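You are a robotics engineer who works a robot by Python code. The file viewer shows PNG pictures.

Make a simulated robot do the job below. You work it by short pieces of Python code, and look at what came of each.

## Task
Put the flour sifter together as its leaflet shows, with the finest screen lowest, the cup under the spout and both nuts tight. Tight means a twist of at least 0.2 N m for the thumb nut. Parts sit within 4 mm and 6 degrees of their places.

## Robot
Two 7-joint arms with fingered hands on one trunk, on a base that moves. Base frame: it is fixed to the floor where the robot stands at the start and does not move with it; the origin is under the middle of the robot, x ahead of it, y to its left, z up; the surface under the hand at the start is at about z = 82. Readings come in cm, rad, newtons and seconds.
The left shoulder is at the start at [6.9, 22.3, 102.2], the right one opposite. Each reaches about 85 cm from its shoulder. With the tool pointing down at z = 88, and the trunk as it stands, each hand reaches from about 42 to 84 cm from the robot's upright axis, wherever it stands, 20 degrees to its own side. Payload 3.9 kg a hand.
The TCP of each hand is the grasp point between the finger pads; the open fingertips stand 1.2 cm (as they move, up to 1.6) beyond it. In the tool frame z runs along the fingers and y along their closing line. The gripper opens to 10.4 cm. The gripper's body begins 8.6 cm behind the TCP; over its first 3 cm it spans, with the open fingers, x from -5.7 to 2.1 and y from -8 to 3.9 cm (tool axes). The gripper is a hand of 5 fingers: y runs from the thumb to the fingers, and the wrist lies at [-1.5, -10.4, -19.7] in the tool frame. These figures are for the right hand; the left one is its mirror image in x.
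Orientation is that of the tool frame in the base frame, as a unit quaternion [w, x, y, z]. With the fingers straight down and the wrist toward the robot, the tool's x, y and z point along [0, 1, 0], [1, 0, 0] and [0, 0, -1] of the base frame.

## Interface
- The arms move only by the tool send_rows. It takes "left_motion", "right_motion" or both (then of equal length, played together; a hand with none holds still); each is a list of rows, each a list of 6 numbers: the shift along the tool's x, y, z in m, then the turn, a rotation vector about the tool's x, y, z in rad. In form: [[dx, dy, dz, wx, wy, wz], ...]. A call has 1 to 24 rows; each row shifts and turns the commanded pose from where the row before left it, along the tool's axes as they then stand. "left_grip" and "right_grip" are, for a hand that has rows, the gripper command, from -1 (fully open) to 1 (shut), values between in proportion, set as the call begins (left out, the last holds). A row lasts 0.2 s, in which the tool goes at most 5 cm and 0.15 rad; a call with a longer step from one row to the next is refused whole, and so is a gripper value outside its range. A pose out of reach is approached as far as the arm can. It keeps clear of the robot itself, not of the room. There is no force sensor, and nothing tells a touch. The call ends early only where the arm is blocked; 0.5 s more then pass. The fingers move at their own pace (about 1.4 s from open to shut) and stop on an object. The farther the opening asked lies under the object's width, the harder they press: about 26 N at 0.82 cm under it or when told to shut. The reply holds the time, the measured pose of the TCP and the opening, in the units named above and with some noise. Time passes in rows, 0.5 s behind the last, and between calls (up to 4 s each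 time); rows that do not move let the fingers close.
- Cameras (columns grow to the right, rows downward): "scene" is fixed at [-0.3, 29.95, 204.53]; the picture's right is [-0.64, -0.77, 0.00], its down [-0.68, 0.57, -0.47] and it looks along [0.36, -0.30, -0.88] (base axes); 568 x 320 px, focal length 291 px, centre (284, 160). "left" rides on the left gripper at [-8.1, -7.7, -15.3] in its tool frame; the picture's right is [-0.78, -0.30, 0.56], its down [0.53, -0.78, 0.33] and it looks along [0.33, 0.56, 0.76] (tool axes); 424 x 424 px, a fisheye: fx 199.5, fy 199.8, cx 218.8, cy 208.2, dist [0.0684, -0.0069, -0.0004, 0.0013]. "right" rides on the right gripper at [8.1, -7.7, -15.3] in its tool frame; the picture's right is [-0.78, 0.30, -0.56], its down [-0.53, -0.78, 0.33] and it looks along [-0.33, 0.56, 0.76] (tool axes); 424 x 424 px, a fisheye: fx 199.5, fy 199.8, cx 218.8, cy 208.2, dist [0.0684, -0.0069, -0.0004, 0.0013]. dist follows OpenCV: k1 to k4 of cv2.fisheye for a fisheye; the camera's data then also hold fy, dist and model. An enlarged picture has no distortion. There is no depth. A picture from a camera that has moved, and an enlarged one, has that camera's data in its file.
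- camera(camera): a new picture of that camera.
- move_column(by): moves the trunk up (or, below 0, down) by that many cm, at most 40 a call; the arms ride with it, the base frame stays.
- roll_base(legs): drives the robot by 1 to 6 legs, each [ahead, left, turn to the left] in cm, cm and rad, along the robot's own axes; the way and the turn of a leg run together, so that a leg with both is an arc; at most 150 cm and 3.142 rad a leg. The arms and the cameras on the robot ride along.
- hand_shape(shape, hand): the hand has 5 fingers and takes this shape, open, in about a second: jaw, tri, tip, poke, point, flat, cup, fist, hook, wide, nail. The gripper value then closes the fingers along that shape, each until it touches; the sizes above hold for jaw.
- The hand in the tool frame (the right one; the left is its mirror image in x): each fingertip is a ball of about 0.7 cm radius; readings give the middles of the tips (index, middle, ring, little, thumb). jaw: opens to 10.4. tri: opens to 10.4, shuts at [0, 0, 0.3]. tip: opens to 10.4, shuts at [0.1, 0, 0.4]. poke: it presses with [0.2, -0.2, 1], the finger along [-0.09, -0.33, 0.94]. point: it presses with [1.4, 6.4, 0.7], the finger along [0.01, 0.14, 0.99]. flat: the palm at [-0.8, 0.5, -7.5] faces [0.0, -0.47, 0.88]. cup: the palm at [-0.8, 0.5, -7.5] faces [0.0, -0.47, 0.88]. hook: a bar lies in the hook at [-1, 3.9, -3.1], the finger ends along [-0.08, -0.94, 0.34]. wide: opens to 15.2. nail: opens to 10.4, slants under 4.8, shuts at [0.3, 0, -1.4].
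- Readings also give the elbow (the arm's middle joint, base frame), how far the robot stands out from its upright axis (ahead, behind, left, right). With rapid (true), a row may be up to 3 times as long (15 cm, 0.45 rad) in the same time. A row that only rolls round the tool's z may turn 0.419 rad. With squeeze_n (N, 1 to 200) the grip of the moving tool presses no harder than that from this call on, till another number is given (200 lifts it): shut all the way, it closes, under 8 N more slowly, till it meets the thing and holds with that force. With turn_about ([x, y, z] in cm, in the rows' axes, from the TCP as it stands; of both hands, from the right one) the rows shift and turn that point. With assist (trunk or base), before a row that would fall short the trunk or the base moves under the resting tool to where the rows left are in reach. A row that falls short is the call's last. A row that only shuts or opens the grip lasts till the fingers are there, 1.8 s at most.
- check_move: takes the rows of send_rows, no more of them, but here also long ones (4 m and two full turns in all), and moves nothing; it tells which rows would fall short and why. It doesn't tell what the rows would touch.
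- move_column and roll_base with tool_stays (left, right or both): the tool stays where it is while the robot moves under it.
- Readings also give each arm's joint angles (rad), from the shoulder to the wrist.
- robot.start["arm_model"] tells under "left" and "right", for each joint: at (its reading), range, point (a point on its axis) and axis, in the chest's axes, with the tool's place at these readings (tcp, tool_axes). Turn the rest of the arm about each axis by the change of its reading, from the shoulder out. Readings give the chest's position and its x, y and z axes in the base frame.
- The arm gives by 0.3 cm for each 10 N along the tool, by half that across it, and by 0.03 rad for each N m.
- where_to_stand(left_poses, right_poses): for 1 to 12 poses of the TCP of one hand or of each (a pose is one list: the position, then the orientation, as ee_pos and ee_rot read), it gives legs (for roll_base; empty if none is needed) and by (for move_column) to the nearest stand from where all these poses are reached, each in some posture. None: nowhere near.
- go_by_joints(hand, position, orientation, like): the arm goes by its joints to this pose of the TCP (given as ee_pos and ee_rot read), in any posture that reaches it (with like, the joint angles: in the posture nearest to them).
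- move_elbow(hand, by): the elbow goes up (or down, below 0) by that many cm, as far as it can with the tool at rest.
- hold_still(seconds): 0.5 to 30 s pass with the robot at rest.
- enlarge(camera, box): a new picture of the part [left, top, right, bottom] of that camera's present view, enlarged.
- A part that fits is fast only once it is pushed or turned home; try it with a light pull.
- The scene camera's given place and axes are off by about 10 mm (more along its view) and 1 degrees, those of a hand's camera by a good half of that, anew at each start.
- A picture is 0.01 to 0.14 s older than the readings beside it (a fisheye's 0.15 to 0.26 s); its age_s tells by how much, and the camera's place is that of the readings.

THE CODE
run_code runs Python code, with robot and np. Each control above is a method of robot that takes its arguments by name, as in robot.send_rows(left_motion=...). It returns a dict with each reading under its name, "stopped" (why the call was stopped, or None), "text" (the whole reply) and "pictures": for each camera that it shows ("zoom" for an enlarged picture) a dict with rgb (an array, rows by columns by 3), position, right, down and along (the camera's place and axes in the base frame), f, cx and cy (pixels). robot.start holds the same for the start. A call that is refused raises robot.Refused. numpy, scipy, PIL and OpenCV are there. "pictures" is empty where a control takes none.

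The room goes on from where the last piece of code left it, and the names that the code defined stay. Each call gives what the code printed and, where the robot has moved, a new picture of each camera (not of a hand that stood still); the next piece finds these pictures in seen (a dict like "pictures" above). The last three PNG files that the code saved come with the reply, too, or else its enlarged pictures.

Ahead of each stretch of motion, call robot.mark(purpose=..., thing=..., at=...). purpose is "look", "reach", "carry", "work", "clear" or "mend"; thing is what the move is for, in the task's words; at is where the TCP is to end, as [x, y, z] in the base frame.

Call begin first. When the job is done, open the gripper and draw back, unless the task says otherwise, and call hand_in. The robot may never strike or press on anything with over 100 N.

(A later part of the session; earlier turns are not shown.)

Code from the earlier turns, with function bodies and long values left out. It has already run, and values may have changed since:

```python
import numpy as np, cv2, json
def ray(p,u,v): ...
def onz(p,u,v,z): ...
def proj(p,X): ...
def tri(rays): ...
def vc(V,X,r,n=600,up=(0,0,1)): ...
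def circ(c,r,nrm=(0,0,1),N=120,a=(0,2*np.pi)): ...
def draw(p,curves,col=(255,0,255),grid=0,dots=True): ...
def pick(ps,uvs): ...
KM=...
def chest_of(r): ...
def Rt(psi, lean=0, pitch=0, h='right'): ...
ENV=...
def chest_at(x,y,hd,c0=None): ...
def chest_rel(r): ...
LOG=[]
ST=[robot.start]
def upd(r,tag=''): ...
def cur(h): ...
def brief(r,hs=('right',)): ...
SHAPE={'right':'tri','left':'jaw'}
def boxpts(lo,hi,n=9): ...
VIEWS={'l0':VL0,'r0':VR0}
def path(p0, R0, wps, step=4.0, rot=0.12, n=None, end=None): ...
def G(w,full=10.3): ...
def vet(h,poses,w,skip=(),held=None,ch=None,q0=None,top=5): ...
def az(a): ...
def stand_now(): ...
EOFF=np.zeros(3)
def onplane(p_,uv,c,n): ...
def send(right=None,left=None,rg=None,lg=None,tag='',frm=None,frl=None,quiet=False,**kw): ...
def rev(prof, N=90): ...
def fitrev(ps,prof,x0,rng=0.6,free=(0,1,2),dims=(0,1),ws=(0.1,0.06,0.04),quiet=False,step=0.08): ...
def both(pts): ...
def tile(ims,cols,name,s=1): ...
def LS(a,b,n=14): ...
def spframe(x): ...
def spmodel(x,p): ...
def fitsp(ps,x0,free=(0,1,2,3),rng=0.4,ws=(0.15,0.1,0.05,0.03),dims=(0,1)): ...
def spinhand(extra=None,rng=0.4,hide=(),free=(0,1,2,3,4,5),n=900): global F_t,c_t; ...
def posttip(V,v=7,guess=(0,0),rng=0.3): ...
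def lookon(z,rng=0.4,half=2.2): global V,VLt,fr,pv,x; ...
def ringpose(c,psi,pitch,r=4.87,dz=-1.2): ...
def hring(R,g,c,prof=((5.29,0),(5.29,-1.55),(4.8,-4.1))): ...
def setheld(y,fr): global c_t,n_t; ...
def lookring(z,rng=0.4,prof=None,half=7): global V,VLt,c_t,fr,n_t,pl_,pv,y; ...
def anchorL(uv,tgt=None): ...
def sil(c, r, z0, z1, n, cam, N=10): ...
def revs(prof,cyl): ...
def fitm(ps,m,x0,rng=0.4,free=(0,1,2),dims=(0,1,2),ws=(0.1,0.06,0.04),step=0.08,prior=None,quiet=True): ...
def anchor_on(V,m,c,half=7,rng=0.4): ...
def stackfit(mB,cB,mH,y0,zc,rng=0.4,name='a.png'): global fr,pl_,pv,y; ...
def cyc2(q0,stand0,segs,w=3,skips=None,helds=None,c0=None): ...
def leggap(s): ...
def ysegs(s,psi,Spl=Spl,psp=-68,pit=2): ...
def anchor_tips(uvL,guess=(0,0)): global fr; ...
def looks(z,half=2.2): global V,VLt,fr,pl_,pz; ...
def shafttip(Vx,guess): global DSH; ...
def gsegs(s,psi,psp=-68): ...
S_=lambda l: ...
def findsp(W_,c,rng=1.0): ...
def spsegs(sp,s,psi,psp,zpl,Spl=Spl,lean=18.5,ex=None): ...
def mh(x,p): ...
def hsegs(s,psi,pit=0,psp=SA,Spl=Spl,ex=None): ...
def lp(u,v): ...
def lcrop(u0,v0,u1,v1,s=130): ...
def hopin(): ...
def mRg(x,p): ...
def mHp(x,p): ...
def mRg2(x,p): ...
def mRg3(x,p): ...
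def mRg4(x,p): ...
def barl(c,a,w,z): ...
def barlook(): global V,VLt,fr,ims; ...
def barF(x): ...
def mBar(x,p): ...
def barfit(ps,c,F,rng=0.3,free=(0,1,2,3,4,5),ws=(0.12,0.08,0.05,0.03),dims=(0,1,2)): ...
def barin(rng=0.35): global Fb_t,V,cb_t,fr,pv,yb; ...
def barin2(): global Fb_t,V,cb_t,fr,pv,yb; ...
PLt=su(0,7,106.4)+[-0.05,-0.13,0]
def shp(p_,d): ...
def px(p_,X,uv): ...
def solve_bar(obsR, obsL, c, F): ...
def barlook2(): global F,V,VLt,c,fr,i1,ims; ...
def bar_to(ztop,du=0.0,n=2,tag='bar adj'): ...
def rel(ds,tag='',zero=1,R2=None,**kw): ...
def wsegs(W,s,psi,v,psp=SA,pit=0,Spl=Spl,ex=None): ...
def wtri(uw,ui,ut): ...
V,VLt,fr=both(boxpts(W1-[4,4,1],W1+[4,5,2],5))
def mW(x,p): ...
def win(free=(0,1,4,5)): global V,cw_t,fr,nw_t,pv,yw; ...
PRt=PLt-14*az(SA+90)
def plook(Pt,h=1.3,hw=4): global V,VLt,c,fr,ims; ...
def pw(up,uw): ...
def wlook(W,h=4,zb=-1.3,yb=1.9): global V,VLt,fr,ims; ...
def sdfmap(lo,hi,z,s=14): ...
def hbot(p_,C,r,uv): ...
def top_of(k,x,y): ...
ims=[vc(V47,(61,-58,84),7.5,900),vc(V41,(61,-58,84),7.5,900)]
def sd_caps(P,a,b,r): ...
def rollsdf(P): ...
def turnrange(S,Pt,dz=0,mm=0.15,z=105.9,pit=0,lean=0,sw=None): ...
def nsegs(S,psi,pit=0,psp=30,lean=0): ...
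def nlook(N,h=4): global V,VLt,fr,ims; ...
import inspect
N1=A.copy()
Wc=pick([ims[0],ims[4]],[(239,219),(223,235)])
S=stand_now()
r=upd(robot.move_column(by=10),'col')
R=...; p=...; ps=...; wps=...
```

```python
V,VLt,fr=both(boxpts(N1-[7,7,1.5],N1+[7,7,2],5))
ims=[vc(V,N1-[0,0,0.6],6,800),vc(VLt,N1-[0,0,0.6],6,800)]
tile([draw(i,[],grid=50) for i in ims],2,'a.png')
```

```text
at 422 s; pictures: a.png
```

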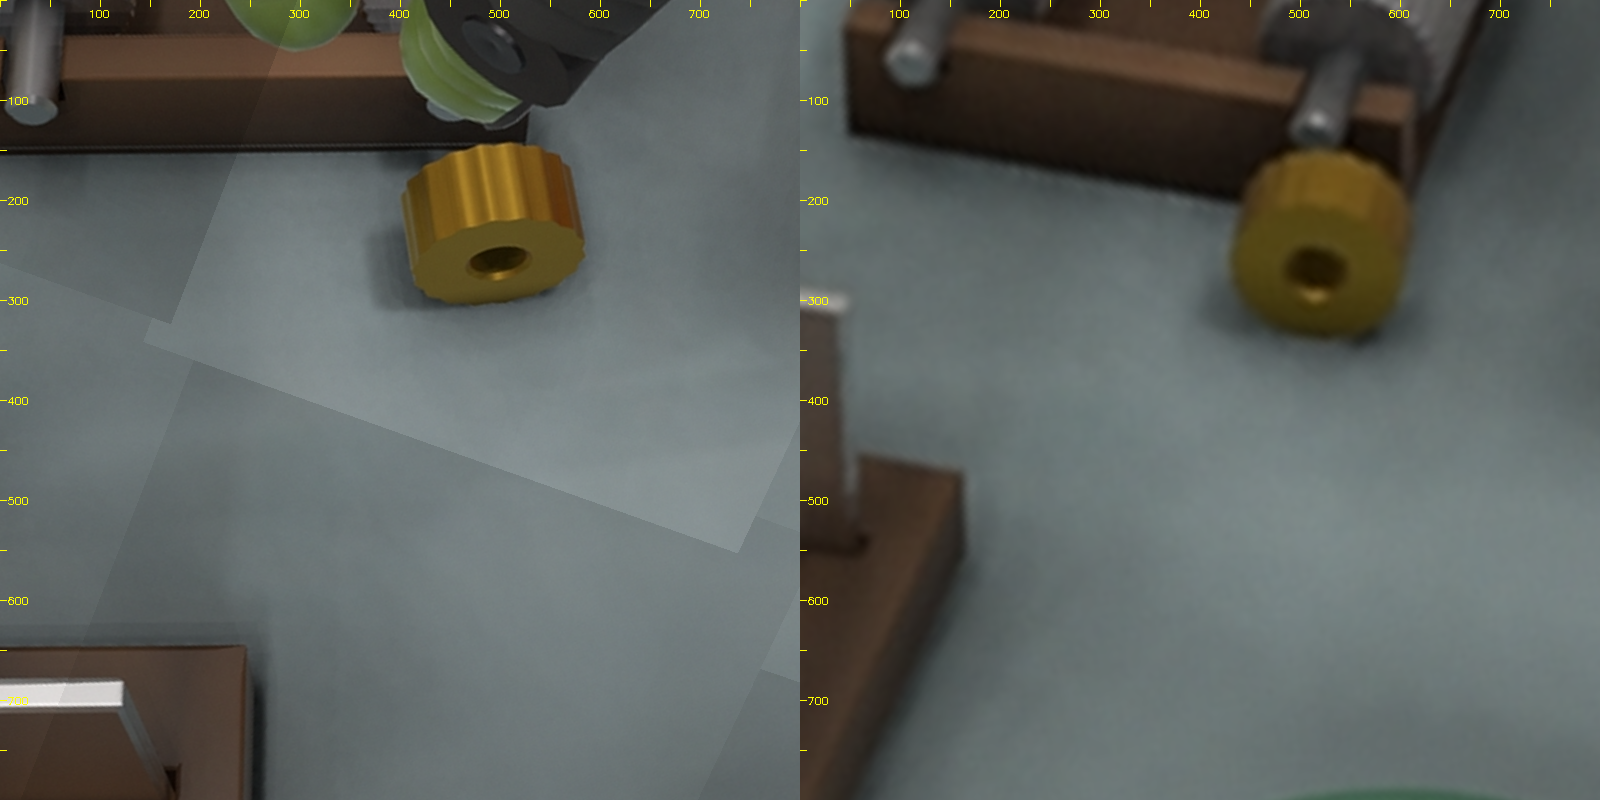

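```python
F=pick(ims,[(498,260),(516,268)])
Ax=pick(ims,[(447,108),(517,124)]); Ax2=pick(ims,[(32,110),(110,65)])
C1=pick(ims,[(527,146),(615,212)])
print('corner',onz(ims[0],(527,146),81.9),onz(ims[1],(47,133),81.9), onz(ims[0],(5,152),81.9))
ims2=[vc(V,F,2.2,800),vc(VLt,F,2.2,800)]
tile([draw(i,[],grid=50) for i in ims2],2,'a.png')
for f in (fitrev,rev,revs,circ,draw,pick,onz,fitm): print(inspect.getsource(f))
```

```text
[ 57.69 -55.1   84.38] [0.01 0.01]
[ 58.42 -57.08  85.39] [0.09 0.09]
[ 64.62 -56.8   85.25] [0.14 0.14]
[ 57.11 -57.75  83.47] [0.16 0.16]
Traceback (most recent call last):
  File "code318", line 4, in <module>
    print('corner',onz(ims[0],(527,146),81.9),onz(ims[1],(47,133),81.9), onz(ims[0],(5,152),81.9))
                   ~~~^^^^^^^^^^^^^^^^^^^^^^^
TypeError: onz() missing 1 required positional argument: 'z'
at 422 s; pictures: none, as the robot has not moved
```

```python
V,VLt,fr=both(boxpts(N1-[7,7,1.5],N1+[7,7,2],5))
print(fr[0],cur('right')[0])
ims2=[vc(V,F,2.6,800),vc(VLt,F,2.6,800)]
tile([draw(i,[],grid=50) for i in ims2],2,'a.png')
```

```text
[ 58.95513052 -53.57928957  93.34343634] [ 58.81 -53.5   93.24]
at 422 s; pictures: a.png
```

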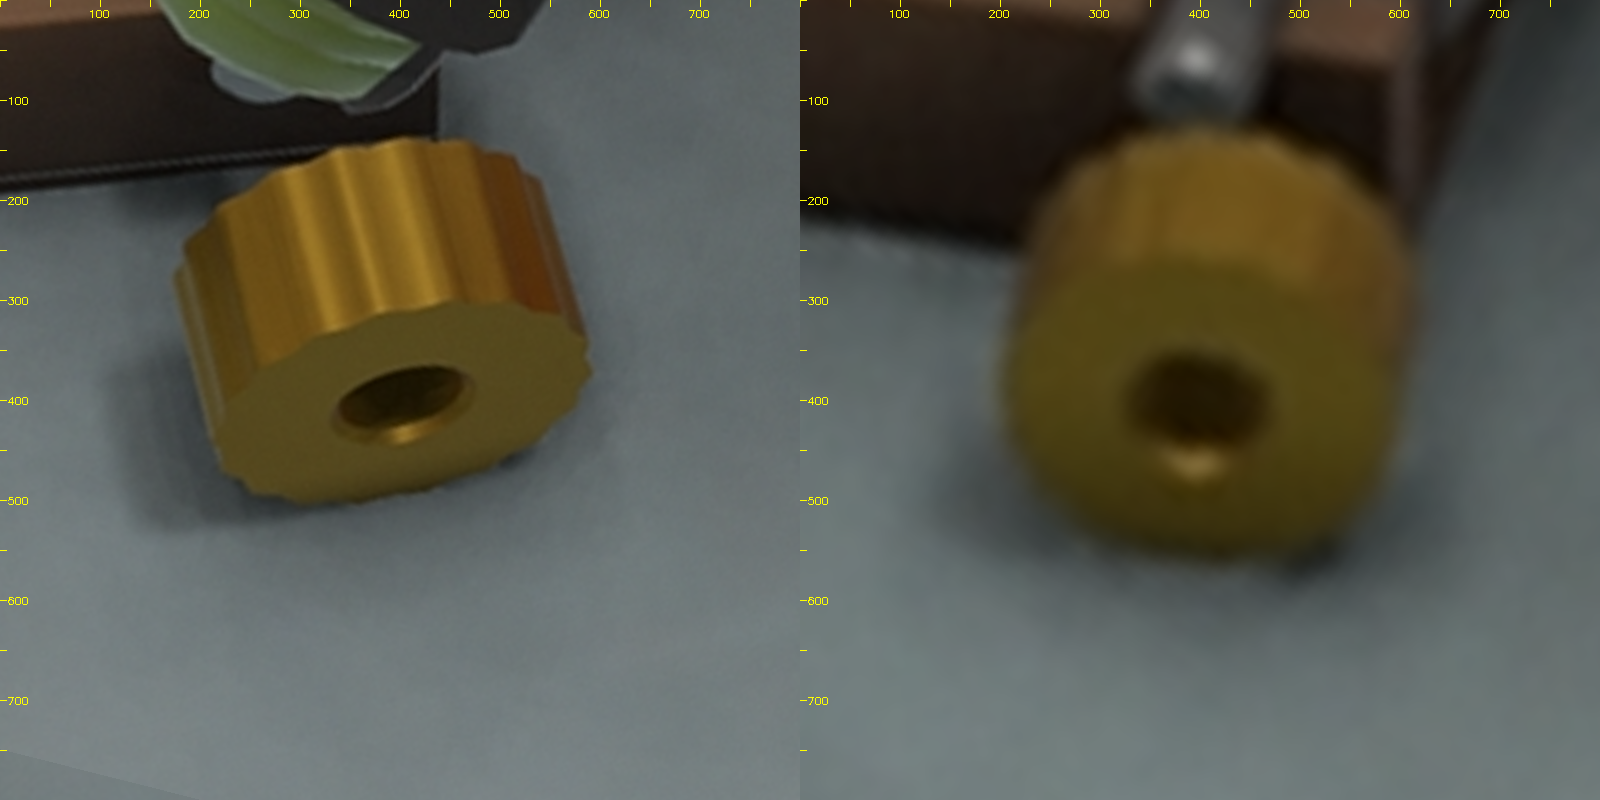

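```python
pR=ims2[0]
for z in (83.05,83.2): print(onz(pR,402,404,z))
a=onz(pR,300,503,81.9); b=onz(pR,490,470,81.9); print('bottom line',a,b,np.degrees(np.arctan2(*(a-b)[1::-1])))
t0=onz(pR,335,334,84.4); t1=onz(pR,505,303,84.4); print(t0,t1)
print('rib',onz(pR,385,318,84.4),onz(pR,345,150,84.4))
print('holder base',onz(pR,0,192,81.9),onz(pR,320,150,81.9),onz(pR,437,140,81.9))
def rect(Vw,c,e1,e2,h,n=800):
    p=vc(Vw,c,h*1.3,1400); u=np.linspace(-h,h,n); U,W=np.meshgrid(u,-u); X=c+U[...,None]*e1+W[...,None]*e2
    uv=proj(p,X.reshape(-1,3)).reshape(n,n,2).astype(np.float32); return cv2.remap(p['rgb'],uv[...,0],uv[...,1],cv2.INTER_CUBIC)
Fc=onz(pR,402,404,83.1)
outs=[]
e1=(b-a)/np.linalg.norm(b-a)
im=rect(V,Fc,e1,np.array([0,0,1.]),2.0)
cv2.circle(im,(400,400),int(1.32*200),(255,0,255),1); cv2.circle(im,(400,400),int(0.51*200),(255,0,255),1)
big=vc(V,Fc+[2,-2,0],7,800)
tile([im,draw(big,[],grid=50)],2,'a.png')
```

```text
[ 57.62877201 -55.80112143  83.05      ]
[ 57.63436462 -55.71869703  83.2       ]
bottom line [ 58.35787778 -55.68492415  81.9       ] [ 56.99915985 -55.85840238  81.9       ] 7.2760372373446645
[ 58.0818521  -55.61075591  84.4       ] [ 56.95262352 -55.77053389  84.4       ]
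rib [ 57.74727188 -55.70959262  84.4       ] [ 57.93033253 -57.02543973  84.4       ]
holder base [ 60.41402373 -58.40454545  81.9       ] [ 58.04692568 -58.6111189   81.9       ] [ 57.17822768 -58.64049018  81.9       ]
at 422 s; pictures: a.png
```

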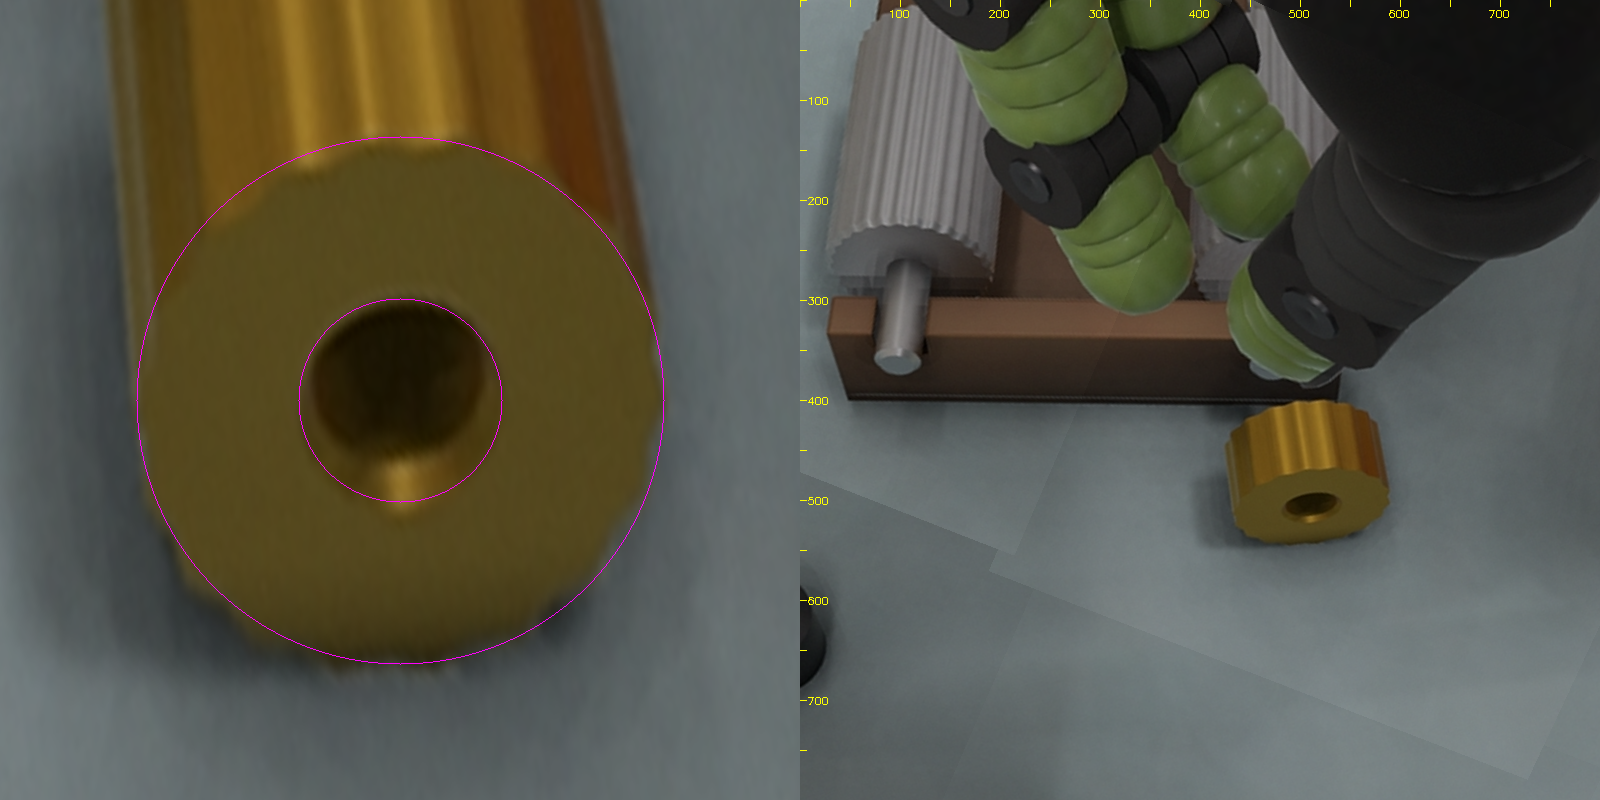

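```python
big=vc(V,np.array([61.5,-58.5,83.5]),5.2,900); bigL=vc(VLt,np.array([61.5,-58.0,84.5]),5.5,900)
tile([draw(big,[],grid=50),draw(bigL,[],grid=50)],2,'a.png')
print(list(VIEWS.keys()))
```

```text
['l0', 'r0', 'r1', 'l1', 's1', 'r2', 'l2', 'tmp', 'r3', 'r4', 'l3', 's2', 'tmpl', 'r5', 'l5', 'r6', 'r7', 'r8', 'l8', 'l10', 'r10', 'r11', 'tmps', 'r_top', 'r12', 'r13', 'r14', 'r15', 'r16', 'l16', 'r17', 'r18', 'r19', 'l20', 's3', 'l21', 'r22', 'r23', 'l23', 'r24', 'l24', 'r25', 'r26', 'r27', 'r28', 'r29', 'r30', 'r31', 'r32', 'r33', 'r34', 'r35', 'r36', 'r37', 'r38', 'r39', 'r40', 'r41', 'l41', 's41', 'r42', 'r43', 'r44', 'l44', 'r45', 'l45', 'l46', 'r46', 'r47', 's47', 'l47']
at 422 s; pictures: a.png
```

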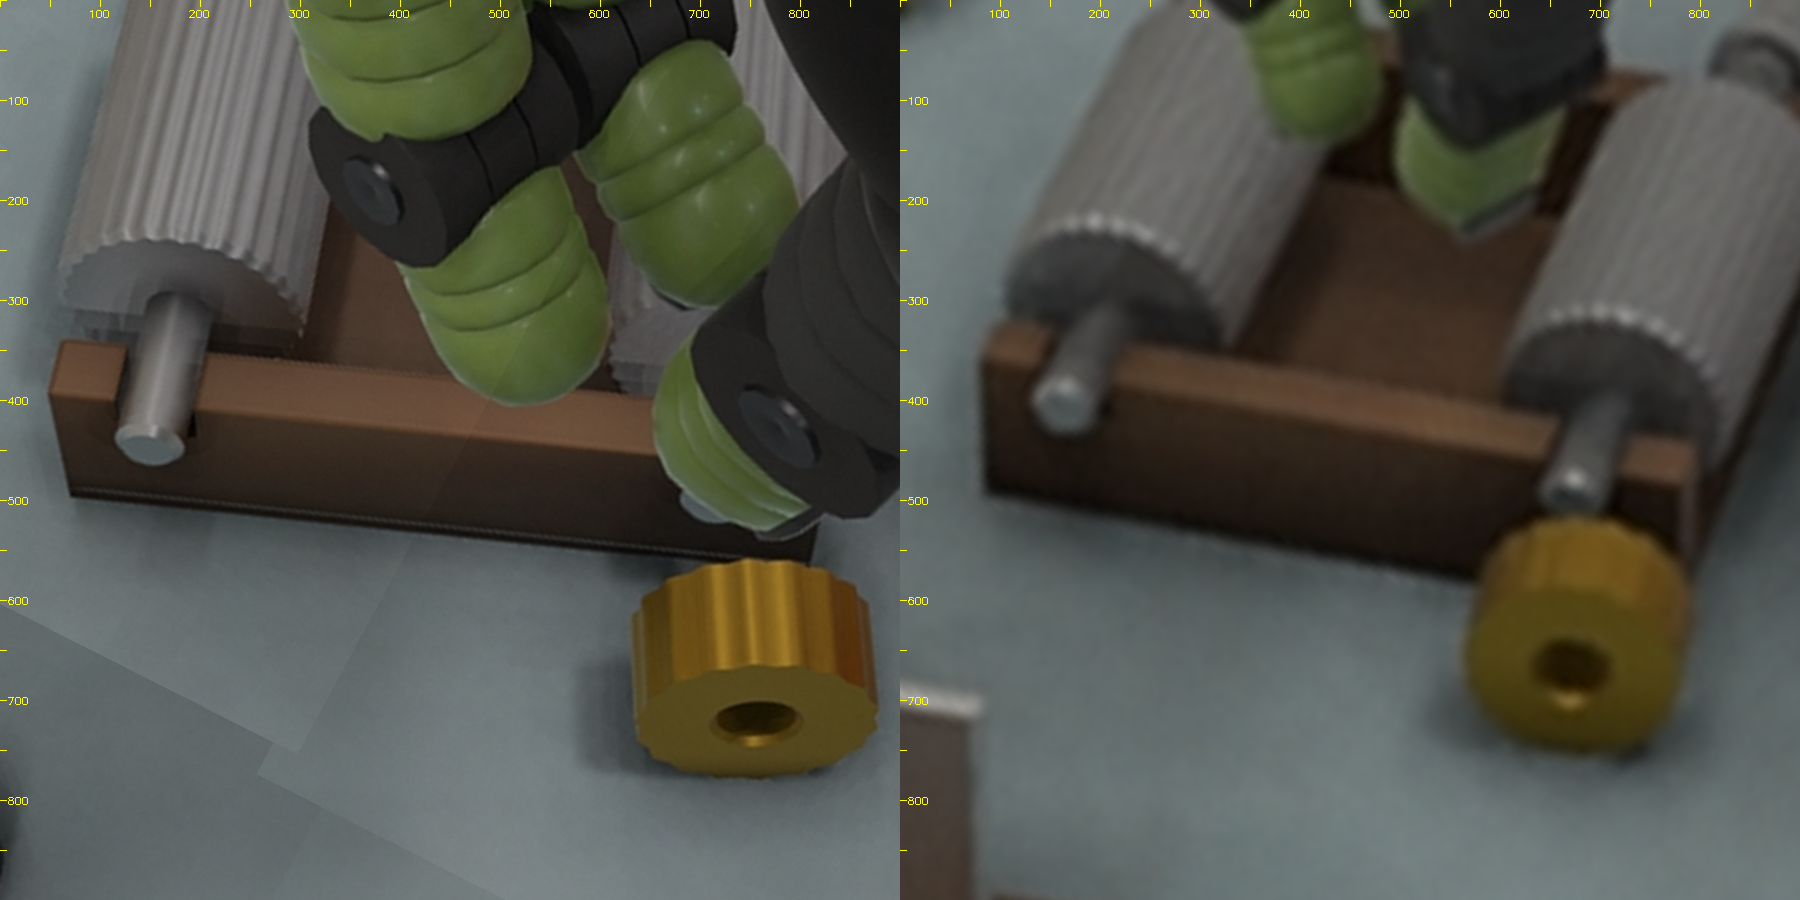

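```python
b0=onz(big,71,496,81.9); b1=onz(big,790,563,81.9); e=(b0-b1)/np.linalg.norm(b0-b1); nw=np.array([-e[1],e[0],0]); print(b0,b1,nw)
print('top front',onplane(big,(50,392),b0,nw),onplane(big,(640,455),b0,nw))
print('notch',onplane(big,(117,400),b0,nw),onplane(big,(195,408),b0,nw),onplane(big,(195,436),b0,nw))
# left camera offset from the base corner
l0=onz(bigL,87,492,81.9); print('left cam corner',l0,l0-b0); off=l0-b0
def tri2(uvR,uvL):
    o1,d1=ray(big,*uvR); o2,d2=ray(bigL,*uvL); X,e_=tri([(o1,d1),(o2-off,d2)]); return np.round(X,2),np.round(e_,2)
print('top corner',tri2((50,392),(82,355)))
print('axle1',tri2((150,443),(165,407)),'axle2',tri2((715,501),(672,490)))
print('nut face',tri2((756,724),(672,670)),'nut top front',tri2((756,667),(672,588)),'nut top back',tri2((756,561),(686,518)))
print('roller top',tri2((158,238),(197,220)))
```

```text
[ 66.10306952 -58.12438156  81.9       ] [ 57.40667405 -58.64418921  81.9       ] [-0.05966628  0.99821838  0.        ]
top front [ 66.0852313 -58.1254478  84.0896009] [ 59.31542496 -58.53009788  83.90041688]
notch [ 65.31244065 -58.17163964  84.0508328 ] [ 64.41161446 -58.22548452  84.0323489 ] [ 64.45774775 -58.222727    83.45676474]
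left cam corner [ 66.63972557 -58.81528406  81.9       ] [ 0.53665605 -0.6909025   0.        ]
top corner (array([ 66.1 , -58.14,  84.07]), array([0.01, 0.01]))
axle1 (array([ 64.88, -57.81,  83.8 ]), array([0.01, 0.01])) axle2 (array([ 58.37, -58.02,  84.  ]), array([0.04, 0.04]))
nut face (array([ 57.6 , -55.76,  83.12]), array([0.02, 0.02])) nut top front (array([ 57.69, -55.83,  84.3 ]), array([0.07, 0.07])) nut top back (array([ 57.86, -57.02,  84.45]), array([0.03, 0.03]))
roller top (array([ 65.01, -59.41,  85.55]), array([0.02, 0.02]))
at 422 s; pictures: none, as the robot has not moved
```

```python
seen_=set()
for t,l,_ in LOG:
    if l.get('right_shape') in ('nail','tip'):
        k=(l['right_shape'],round(l['right_width'],1))
        if k not in seen_: seen_.add(k); print(t,k,l['right_fingertips'])
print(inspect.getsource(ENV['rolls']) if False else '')
for P in ([58.35,-58.1,84.3],[57.3,-58.7,84.1],[58.4,-60,85.5],[55,-58,84]):
    print(P,{k:round(float(f(np.array([P])-EOFF)[0]),2) for k,f in ENV.items() if k in('rolls','plate','table')})
print(EOFF)
```

```text
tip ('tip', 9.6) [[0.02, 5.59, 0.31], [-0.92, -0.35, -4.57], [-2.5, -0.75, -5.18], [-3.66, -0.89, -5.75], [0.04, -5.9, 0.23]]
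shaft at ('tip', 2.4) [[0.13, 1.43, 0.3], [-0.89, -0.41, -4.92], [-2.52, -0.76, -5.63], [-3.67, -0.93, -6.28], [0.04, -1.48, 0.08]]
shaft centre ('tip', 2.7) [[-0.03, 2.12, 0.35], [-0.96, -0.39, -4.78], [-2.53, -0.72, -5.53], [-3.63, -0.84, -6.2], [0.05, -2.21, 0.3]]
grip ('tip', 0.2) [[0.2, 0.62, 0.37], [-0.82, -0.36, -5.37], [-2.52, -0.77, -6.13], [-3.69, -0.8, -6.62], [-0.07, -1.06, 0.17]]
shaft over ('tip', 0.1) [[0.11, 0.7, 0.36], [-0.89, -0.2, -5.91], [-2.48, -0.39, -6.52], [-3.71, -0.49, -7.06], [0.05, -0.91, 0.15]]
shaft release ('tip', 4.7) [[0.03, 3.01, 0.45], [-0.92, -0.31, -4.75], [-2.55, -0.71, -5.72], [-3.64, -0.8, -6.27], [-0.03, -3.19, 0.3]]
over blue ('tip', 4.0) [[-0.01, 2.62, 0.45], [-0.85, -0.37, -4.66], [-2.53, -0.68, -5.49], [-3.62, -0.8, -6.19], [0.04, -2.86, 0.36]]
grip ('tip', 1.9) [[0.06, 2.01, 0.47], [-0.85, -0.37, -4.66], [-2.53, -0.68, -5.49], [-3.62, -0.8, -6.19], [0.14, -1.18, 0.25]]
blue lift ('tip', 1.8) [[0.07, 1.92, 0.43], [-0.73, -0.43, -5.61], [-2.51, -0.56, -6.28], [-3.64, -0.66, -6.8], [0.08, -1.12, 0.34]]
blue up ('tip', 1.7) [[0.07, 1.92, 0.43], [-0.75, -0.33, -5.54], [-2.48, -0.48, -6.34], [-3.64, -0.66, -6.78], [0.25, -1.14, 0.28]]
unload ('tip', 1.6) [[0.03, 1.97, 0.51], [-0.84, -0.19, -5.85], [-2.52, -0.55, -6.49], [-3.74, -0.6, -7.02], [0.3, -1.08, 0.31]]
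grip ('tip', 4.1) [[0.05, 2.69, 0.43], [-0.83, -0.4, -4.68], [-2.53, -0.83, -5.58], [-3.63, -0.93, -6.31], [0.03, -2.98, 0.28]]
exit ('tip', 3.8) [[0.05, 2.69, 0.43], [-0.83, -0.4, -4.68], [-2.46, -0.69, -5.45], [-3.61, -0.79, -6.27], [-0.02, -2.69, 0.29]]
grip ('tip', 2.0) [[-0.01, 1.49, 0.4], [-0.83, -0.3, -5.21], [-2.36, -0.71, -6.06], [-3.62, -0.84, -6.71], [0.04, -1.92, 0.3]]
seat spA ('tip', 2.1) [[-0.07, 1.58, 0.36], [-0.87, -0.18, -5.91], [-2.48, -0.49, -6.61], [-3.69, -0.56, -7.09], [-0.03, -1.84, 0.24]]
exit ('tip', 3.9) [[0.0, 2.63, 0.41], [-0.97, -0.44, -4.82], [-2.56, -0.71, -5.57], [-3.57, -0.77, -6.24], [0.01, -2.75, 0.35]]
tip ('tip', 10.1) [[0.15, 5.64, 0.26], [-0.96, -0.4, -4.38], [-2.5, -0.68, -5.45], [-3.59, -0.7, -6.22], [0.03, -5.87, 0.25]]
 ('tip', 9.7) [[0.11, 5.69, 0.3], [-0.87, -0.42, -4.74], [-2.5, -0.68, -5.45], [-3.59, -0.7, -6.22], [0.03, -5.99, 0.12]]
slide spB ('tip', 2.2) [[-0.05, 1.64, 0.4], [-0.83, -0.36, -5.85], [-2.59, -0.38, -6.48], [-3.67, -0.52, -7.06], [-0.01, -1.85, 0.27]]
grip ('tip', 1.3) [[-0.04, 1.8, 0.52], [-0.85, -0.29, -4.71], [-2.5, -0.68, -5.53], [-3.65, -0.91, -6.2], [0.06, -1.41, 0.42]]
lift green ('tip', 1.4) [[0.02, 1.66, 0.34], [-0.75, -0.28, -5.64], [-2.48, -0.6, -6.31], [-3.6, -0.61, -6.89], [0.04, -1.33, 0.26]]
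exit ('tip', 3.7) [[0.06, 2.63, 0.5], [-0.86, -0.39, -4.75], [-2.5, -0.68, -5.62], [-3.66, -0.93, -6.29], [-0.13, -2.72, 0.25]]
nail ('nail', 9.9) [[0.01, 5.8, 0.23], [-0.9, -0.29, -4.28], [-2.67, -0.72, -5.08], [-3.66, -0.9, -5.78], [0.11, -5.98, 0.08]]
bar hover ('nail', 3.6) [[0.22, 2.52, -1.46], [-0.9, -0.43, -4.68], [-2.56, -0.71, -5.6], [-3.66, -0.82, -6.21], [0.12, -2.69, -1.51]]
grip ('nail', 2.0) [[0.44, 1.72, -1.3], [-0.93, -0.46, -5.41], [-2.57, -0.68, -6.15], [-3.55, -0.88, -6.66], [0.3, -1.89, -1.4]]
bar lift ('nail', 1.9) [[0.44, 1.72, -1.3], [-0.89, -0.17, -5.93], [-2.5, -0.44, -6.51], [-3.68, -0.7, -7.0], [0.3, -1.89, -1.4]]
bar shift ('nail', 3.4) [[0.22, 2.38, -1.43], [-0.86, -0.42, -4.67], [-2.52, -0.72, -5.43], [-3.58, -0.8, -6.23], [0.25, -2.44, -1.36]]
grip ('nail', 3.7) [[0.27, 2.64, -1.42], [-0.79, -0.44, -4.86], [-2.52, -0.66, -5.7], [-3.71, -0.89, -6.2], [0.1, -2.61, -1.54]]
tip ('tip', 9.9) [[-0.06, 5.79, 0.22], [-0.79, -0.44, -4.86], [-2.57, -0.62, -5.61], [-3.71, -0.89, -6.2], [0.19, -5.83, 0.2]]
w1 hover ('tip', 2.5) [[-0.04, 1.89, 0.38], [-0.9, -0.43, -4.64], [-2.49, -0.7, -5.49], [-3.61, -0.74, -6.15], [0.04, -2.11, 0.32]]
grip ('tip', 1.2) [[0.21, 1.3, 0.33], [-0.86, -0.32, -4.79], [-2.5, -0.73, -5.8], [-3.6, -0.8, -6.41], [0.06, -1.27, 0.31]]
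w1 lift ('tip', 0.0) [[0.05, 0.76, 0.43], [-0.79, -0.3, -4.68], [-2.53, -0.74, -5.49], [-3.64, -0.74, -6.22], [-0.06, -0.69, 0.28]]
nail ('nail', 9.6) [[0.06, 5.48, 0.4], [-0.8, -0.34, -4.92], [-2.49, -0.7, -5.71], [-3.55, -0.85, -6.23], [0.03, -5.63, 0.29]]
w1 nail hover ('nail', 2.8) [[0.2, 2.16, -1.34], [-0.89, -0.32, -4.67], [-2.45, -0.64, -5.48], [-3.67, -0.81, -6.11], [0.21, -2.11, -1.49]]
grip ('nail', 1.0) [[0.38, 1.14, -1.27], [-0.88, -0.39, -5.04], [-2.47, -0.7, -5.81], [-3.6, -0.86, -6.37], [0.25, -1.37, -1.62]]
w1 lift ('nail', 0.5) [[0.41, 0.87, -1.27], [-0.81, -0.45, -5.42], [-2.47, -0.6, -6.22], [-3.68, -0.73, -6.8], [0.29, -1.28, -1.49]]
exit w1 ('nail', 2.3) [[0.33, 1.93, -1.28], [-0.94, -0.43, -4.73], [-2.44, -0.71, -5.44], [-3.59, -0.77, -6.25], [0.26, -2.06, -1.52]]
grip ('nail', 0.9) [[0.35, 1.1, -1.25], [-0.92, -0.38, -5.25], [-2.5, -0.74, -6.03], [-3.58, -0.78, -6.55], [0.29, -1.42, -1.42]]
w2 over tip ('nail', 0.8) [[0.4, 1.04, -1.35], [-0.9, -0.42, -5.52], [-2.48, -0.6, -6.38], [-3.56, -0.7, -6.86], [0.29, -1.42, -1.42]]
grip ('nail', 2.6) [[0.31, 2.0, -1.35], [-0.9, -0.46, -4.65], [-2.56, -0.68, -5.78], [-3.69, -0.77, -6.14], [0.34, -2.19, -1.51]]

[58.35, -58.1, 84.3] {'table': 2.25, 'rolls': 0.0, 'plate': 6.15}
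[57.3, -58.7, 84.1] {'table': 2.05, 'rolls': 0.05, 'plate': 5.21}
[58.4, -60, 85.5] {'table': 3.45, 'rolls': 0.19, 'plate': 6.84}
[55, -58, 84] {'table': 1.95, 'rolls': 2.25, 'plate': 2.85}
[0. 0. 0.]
at 422 s; pictures: none, as the robot has not moved
```

```python
E=np.array([57.83,-57.02,84.5]); u=az(97.5); print(u)
SHAPE['right']='nail'
c0=chest_rel(ST[0]); print(c0[0])
old=[l for t,l,_ in LOG if t=='nut1 down'][-1]; chL=chest_of(old)
for dzc,ch in (('low',chL),('+3',chest_at(*stand_now(),c0=(c0[0]+[0.9,0,-7],chest_rel(old)[1])))):
  for psi in (-45,-55,-65):
    R=Rt(psi,0,2); bi=np.array([0.05,3.25,0.4])
    P1=E-0.75*u+[0,0,0.45]-R@bi; Pg=np.array([57.45,-54.4,82.3])
    print(dzc,psi,np.round(P1,2))
    ps=path(P1+[0,0,3],R,[(P1,R),(P1+1.8*u,R)],step=1.5)
    q=vet('right',ps,5.2,ch=ch,q0=old['right_joint angles'],top=6)
    q=vet('right',[(Pg+[0,0,1.75],R),(Pg,R)],3.6,ch=ch,q0=q,top=7)
SHAPE['right']='tri'
```

```text
[-0.13052619  0.99144486  0.        ]
[-2.35489634e+00  6.52935776e-02  1.25500000e+02]
low -45 [ 55.59 -55.49  85.24]
  rows 6 margin 0.70 (row 0 j6) dq 0.23 q [1.1, 0.51, -0.88, 1.11, 0.42, -1.3, 0.98] sw 57 elb [16.0, -50.0, 102.0] [(-0.1, 'bar', 'wrist', 2), (0.2, 'rolls', 'index', 2), (0.6, 'postL', 'wrist', 0), (1.3, 'hopper', 'palm', 0), (1.7, 'plate', 'thumb', 2), (1.8, 'ring1', 'palm', 0)]
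  rows 2 margin 0.80 (row 0 j6) dq 0.18 q [1.12, 0.43, -0.89, 0.9, 0.41, -1.17, 0.95] sw 57 elb [18.0, -48.0, 102.0] [(-0.8, 'table', 'thumb', 1), (0.9, 'rolls', 'index', 1), (1.3, 'bar', 'wrist', 0), (2.1, 'postL', 'wrist', 0), (2.8, 'plate', 'thumb', 1), (3.4, 'hopper', 'palm', 0), (3.5, 'wood', 'cam', 1)]
low -55 [ 56.02 -55.12  85.24]
  rows 6 margin 0.61 (row 0 j6) dq 0.21 q [1.13, 0.44, -0.89, 1.03, 0.35, -1.39, 1.14] sw 56 elb [18.0, -48.0, 102.0] [(0.2, 'rolls', 'index', 2), (2.0, 'bar', 'fore', 1), (2.1, 'table', 'thumb', 3), (2.3, 'hopper', 'palm', 0), (2.4, 'postL', 'palm', 0), (2.5, 'plate', 'thumb', 2)]
  rows 2 margin 0.72 (row 0 j6) dq 0.17 q [1.14, 0.37, -0.9, 0.83, 0.33, -1.25, 1.11] sw 56 elb [20.0, -46.0, 102.0] [(-0.8, 'table', 'thumb', 1), (0.5, 'rolls', 'index', 1), (2.4, 'plate', 'little', 1), (2.4, 'wood', 'cam', 1), (2.9, 'bar', 'fore', 0), (3.8, 'hopper', 'palm', 0), (3.8, 'postL', 'fore', 0)]
low -65 [ 56.5  -54.83  85.24]
  rows 6 margin 0.55 (row 0 j6) dq 0.28 q [1.17, 0.36, -0.9, 0.91, 0.28, -1.46, 1.28] sw 55 elb [20.0, -46.0, 103.0] [(0.2, 'rolls', 'index', 2), (2.1, 'table', 'thumb', 3), (2.5, 'hopper', 'little', 0), (2.8, 'sring', 'little', 2), (3.0, 'ring1', 'little', 0), (3.1, 'funnel', 'little', 2)]
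  rows 2 margin 0.65 (row 0 j6) dq 0.15 q [1.18, 0.3, -0.91, 0.72, 0.27, -1.32, 1.26] sw 55 elb [21.0, -44.0, 103.0] [(-0.8, 'table', 'thumb', 1), (-0.1, 'rolls', 'index', 1), (2.1, 'plate', 'little', 1), (2.5, 'wood', 'cam', 1), (3.5, 'sring', 'little', 1), (3.8, 'hopper', 'palm', 0), (4.0, 'funnel', 'little', 0)]
+3 -45 [ 55.59 -55.49  85.24]
  rows 6 margin 0.77 (row 0 j6) dq 0.16 q [1.07, 0.48, -0.89, 1.04, 0.4, -1.23, 0.99] sw 57 elb [16.0, -49.0, 104.0] [(-0.1, 'bar', 'wrist', 2), (0.2, 'rolls', 'index', 2), (0.6, 'postL', 'wrist', 0), (1.3, 'hopper', 'palm', 0), (1.7, 'plate', 'thumb', 2), (1.8, 'ring1', 'palm', 0)]
  rows 2 margin 0.76 (row 1 j4) dq 0.20 q [1.11, 0.39, -0.91, 0.8, 0.39, -1.08, 0.96] sw 57 elb [18.0, -47.0, 104.0] [(-0.8, 'table', 'thumb', 1), (0.9, 'rolls', 'index', 1), (1.3, 'bar', 'wrist', 0), (2.1, 'postL', 'wrist', 0), (2.8, 'plate', 'thumb', 1), (3.4, 'hopper', 'palm', 0), (3.5, 'wood', 'cam', 1)]
+3 -55 [ 56.02 -55.12  85.24]
  rows 6 margin 0.69 (row 0 j6) dq 0.16 q [1.11, 0.41, -0.9, 0.95, 0.32, -1.31, 1.15] sw 56 elb [18.0, -47.0, 104.0] [(0.2, 'rolls', 'index', 2), (2.0, 'bar', 'wrist', 2), (2.1, 'table', 'thumb', 3), (2.3, 'hopper', 'palm', 0), (2.4, 'postL', 'palm', 0), (2.5, 'plate', 'thumb', 2)]
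  rows 2 margin 0.68 (row 1 j4) dq 0.19 q [1.14, 0.32, -0.91, 0.72, 0.31, -1.16, 1.12] sw 56 elb [20.0, -45.0, 105.0] [(-0.8, 'table', 'thumb', 1), (0.5, 'rolls', 'index', 1), (2.4, 'plate', 'little', 1), (2.4, 'wood', 'cam', 1), (3.1, 'bar', 'wrist', 0), (3.8, 'hopper', 'palm', 0), (3.9, 'postL', 'fore', 0)]
+3 -65 [ 56.5  -54.83  85.24]
  rows 6 margin 0.62 (row 0 j6) dq 0.30 q [1.15, 0.32, -0.91, 0.82, 0.27, -1.38, 1.29] sw 55 elb [20.0, -45.0, 105.0] [(0.2, 'rolls', 'index', 2), (2.1, 'table', 'thumb', 3), (2.5, 'hopper', 'little', 0), (2.8, 'sring', 'little', 2), (3.0, 'ring1', 'little', 0), (3.1, 'funnel', 'little', 2)]
  rows 2 margin 0.54 (row 1 j4) dq 0.18 q [1.18, 0.24, -0.92, 0.58, 0.26, -1.21, 1.27] sw 54 elb [21.0, -43.0, 106.0] [(-0.8, 'table', 'thumb', 1), (-0.1, 'rolls', 'index', 1), (2.1, 'plate', 'little', 1), (2.5, 'wood', 'cam', 1), (3.5, 'sring', 'little', 1), (3.8, 'hopper', 'palm', 0), (4.0, 'funnel', 'little', 0)]
at 422 s; pictures: none, as the robot has not moved
```

```python
R=Rt(-55,0,2); P1=E-0.8*u+[0,0,0.45]-R@bi
robot.mark(purpose='mend',thing='thumb nut',at=[float(x) for x in P1])
p,R0=cur('right'); SHAPE['right']='nail'
ps=path(p,R0,[(np.r_[P1[:2]+[0.4,0.4],94.0],R)],step=1.0,rot=0.05)
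q=vet('right',ps,7,top=5)
q=vet('right',[(np.r_[P1[:2]+[0.4,0.4],z],R) for z in (92,90,88,86)],5.2,ch=chL,q0=old['right_joint angles'],top=5)
r=upd(robot.hand_shape(shape='nail',hand='right'),'nail')
r=send(right=ps,rg=G(5.3),tag='to nut back'); print(r['right_fingertips'])
r=upd(robot.move_column(by=-7),'col'); brief(r); print(r['right_fingertips'])
```

```text
rows 6 margin 0.62 (row 0 j2) dq 0.04 q [1.01, 0.25, -0.46, 0.82, 0.0, -1.3, 0.9] sw 30 elb [19.0, -43.0, 110.0] [(2.1, 'bar', 'palm', 5), (2.8, 'hopper', 'palm', 5), (2.9, 'postL', 'palm', 5), (3.8, 'ring1', 'little', 5), (6.1, 'funnel', 'little', 5)]
  rows 4 margin 0.54 (row 0 j6) dq 0.29 q [1.16, 0.44, -0.89, 0.97, 0.36, -1.36, 1.1] sw 56 elb [19.0, -48.0, 103.0] [(0.9, 'rolls', 'index', 3), (1.7, 'bar', 'palm', 0), (2.8, 'hopper', 'palm', 0), (2.8, 'table', 'thumb', 3), (2.9, 'postL', 'palm', 0)]
t 424.4 stopped None base [-2.84, -7.54, -0.243] chest [-5.14, -6.93, 125.53]
  right [56.18, -55.04, 93.82] [0.017, 0.954, 0.3, 0.005] w 5.4 q [1.0, 0.25, -0.46, 0.84, -0.0, -1.3, 0.91] elb [18.53, -43.17, 109.87] sw 30
  err right [-0.24 -0.27 -0.18] [-0.05  0.01 -0.09]
[[0.03, 3.17, -0.83], [-0.87, -0.34, -4.73], [-2.5, -0.67, -5.6], [-3.57, -0.85, -6.29], [0.06, -3.29, -1.03]]
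t 425.9 stopped None base [-2.84, -7.55, -0.243] chest [-4.41, -7.07, 118.78]
  right [56.33, -55.06, 87.11] [0.017, 0.953, 0.301, 0.005] w 5.36 q [0.96, 0.15, -0.19, 0.91, -0.22, -1.32, 0.78] elb [19.08, -40.4, 101.16] sw 15
[[0.02, 3.45, -0.91], [-0.95, -0.4, -4.73], [-2.48, -0.68, -5.54], [-3.63, -0.76, -6.27], [-0.03, -3.42, -1.09]]
at 426 s; pictures: scene, right, left
```

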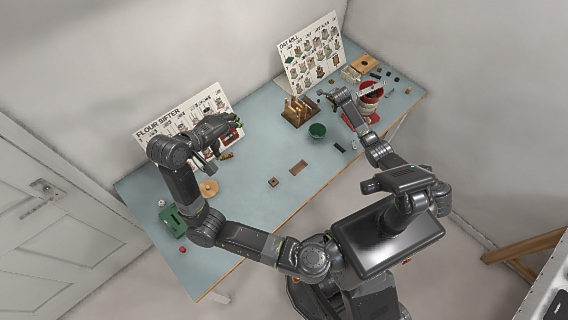

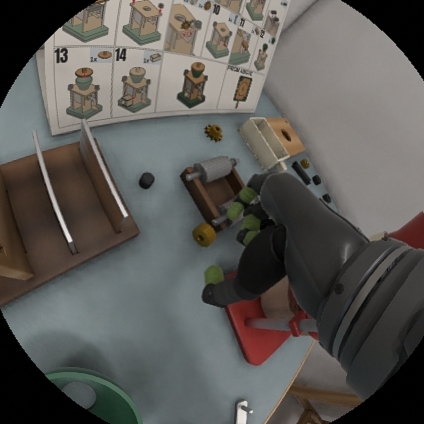

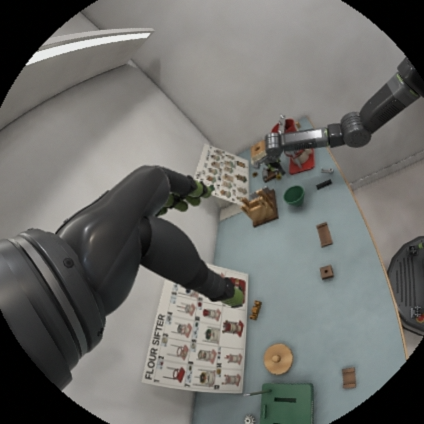

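```python
nlook(E+0.6*u-[0,0,0.5],h=5)
print(fr[0]+fr[1]@np.array(ST[0]['right_fingertips'][0]))
```

```text
[ 58.33396095 -57.67032868  88.17216678]
at 426 s; pictures: a.png
```

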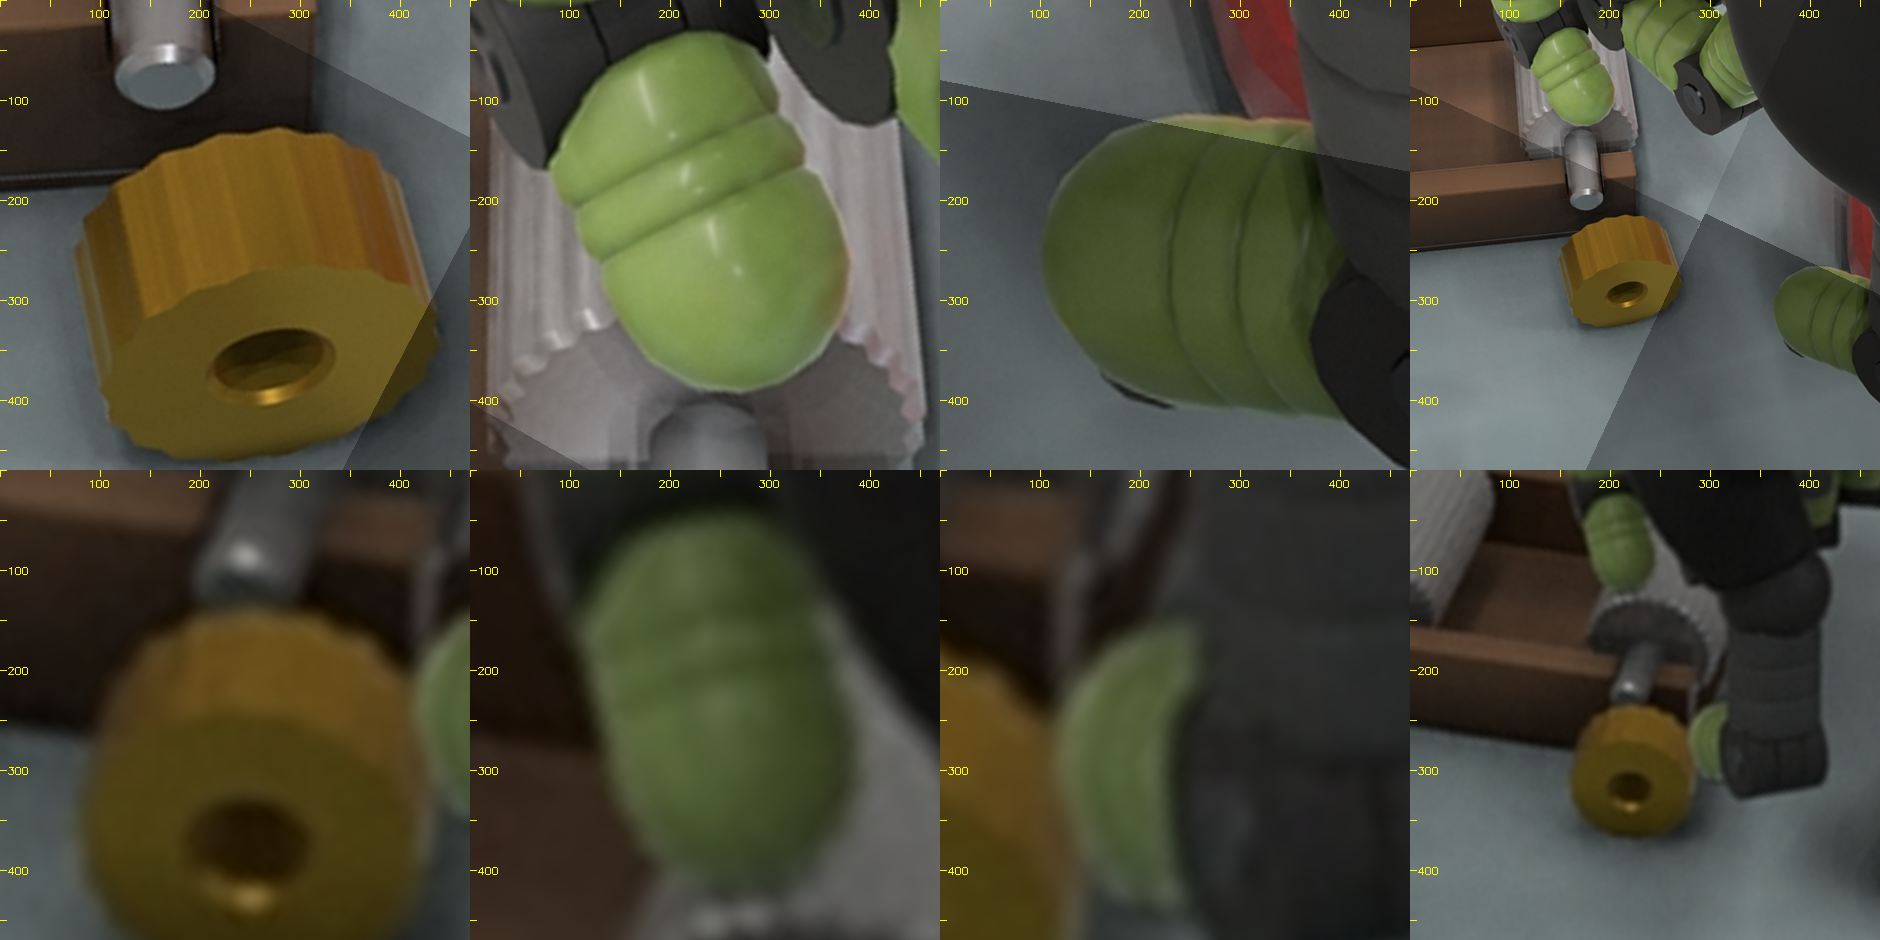

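```python
Fq=pick([ims[0],ims[4]],[(272,366),(246,375)]); print('face by table plane',onz(ims[0],272,366,83.2),'top back',onz(ims[0],248,130,84.5))
Bi=pick([ims[1],ims[5]],[(262,272),(265,305)]); print(Bi-Fq,(Bi-fr[0])@fr[1])
p,R=cur('right'); bi=np.array([0.05,4.75,0.3]); Rn=Rt(-57,0,2)
P1=E-0.75*u+[0,0,0.45]-Rn@bi; print(P1)
ps=path(p,R,[(P1+[0,0,1.6],Rn)],step=0.4,rot=0.05); ps+=ps[-1:]*2
q=vet('right',ps+[(P1,Rn),(P1+1.8*u,Rn)],8,top=6)
```

```text
[ 57.47 -55.76  83.19] [0.01 0.01]
face by table plane [ 57.48207457 -55.74393429  83.2       ] top back [ 57.63658917 -57.05186482  84.5       ]
[ 58.2  -57.9   87.61] [0.03 0.03]
[ 0.73382632 -2.13470913  4.42648224] [-0.21549183  3.54200837 -0.34870801]
[ 55.29479936 -53.8007764   85.08404464]
  rows 11 margin 0.52 (row 10 j2) dq 0.05 q [0.88, 0.12, -0.21, 0.99, -0.26, -1.36, 0.85] sw 14 elb [18.0, -39.0, 99.0] [(0.1, 'rolls', 'index', 9), (1.9, 'table', 'thumb', 9), (2.3, 'hopper', 'little', 4), (2.4, 'sring', 'little', 9), (2.5, 'bar', 'wrist', 0), (2.7, 'postL', 'palm', 0)]
at 426 s; pictures: none, as the robot has not moved
```

```python
E=np.array([57.64,-57.05,84.5]); P1=E-0.75*u+[0,0,0.45]-Rn@bi
p,R=cur('right'); ps=path(p,R,[(P1+[0,0,1.8],Rn)],step=0.5,rot=0.05); ps+=ps[-1:]*2
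r=send(right=ps,rg=G(8),tag='nut back hover'); print(r['right_fingertips'])
nlook(E+0.6*u-[0,0,0.5],h=5)
print(fr[0]+fr[1]@np.array(ST[0]['right_fingertips'][0]))
```

```text
t 427.7 stopped None base [-2.84, -7.54, -0.243] chest [-4.4, -7.05, 118.77]
  right [55.18, -53.62, 86.76] [0.018, 0.959, 0.284, 0.003] w 8.25 q [0.91, 0.14, -0.2, 1.0, -0.25, -1.39, 0.82] elb [18.42, -40.1, 99.55] sw 14
  err right [ 0.08  0.21 -0.12] [-0.2   0.17 -0.01]
[[-0.01, 4.74, 0.42], [-0.95, -0.4, -4.73], [-2.48, -0.68, -5.54], [-3.63, -0.76, -6.27], [-0.01, -4.89, 0.27]]
[ 57.90416355 -57.61154708  86.65032912]
at 428 s; pictures: scene, right, a.png
```

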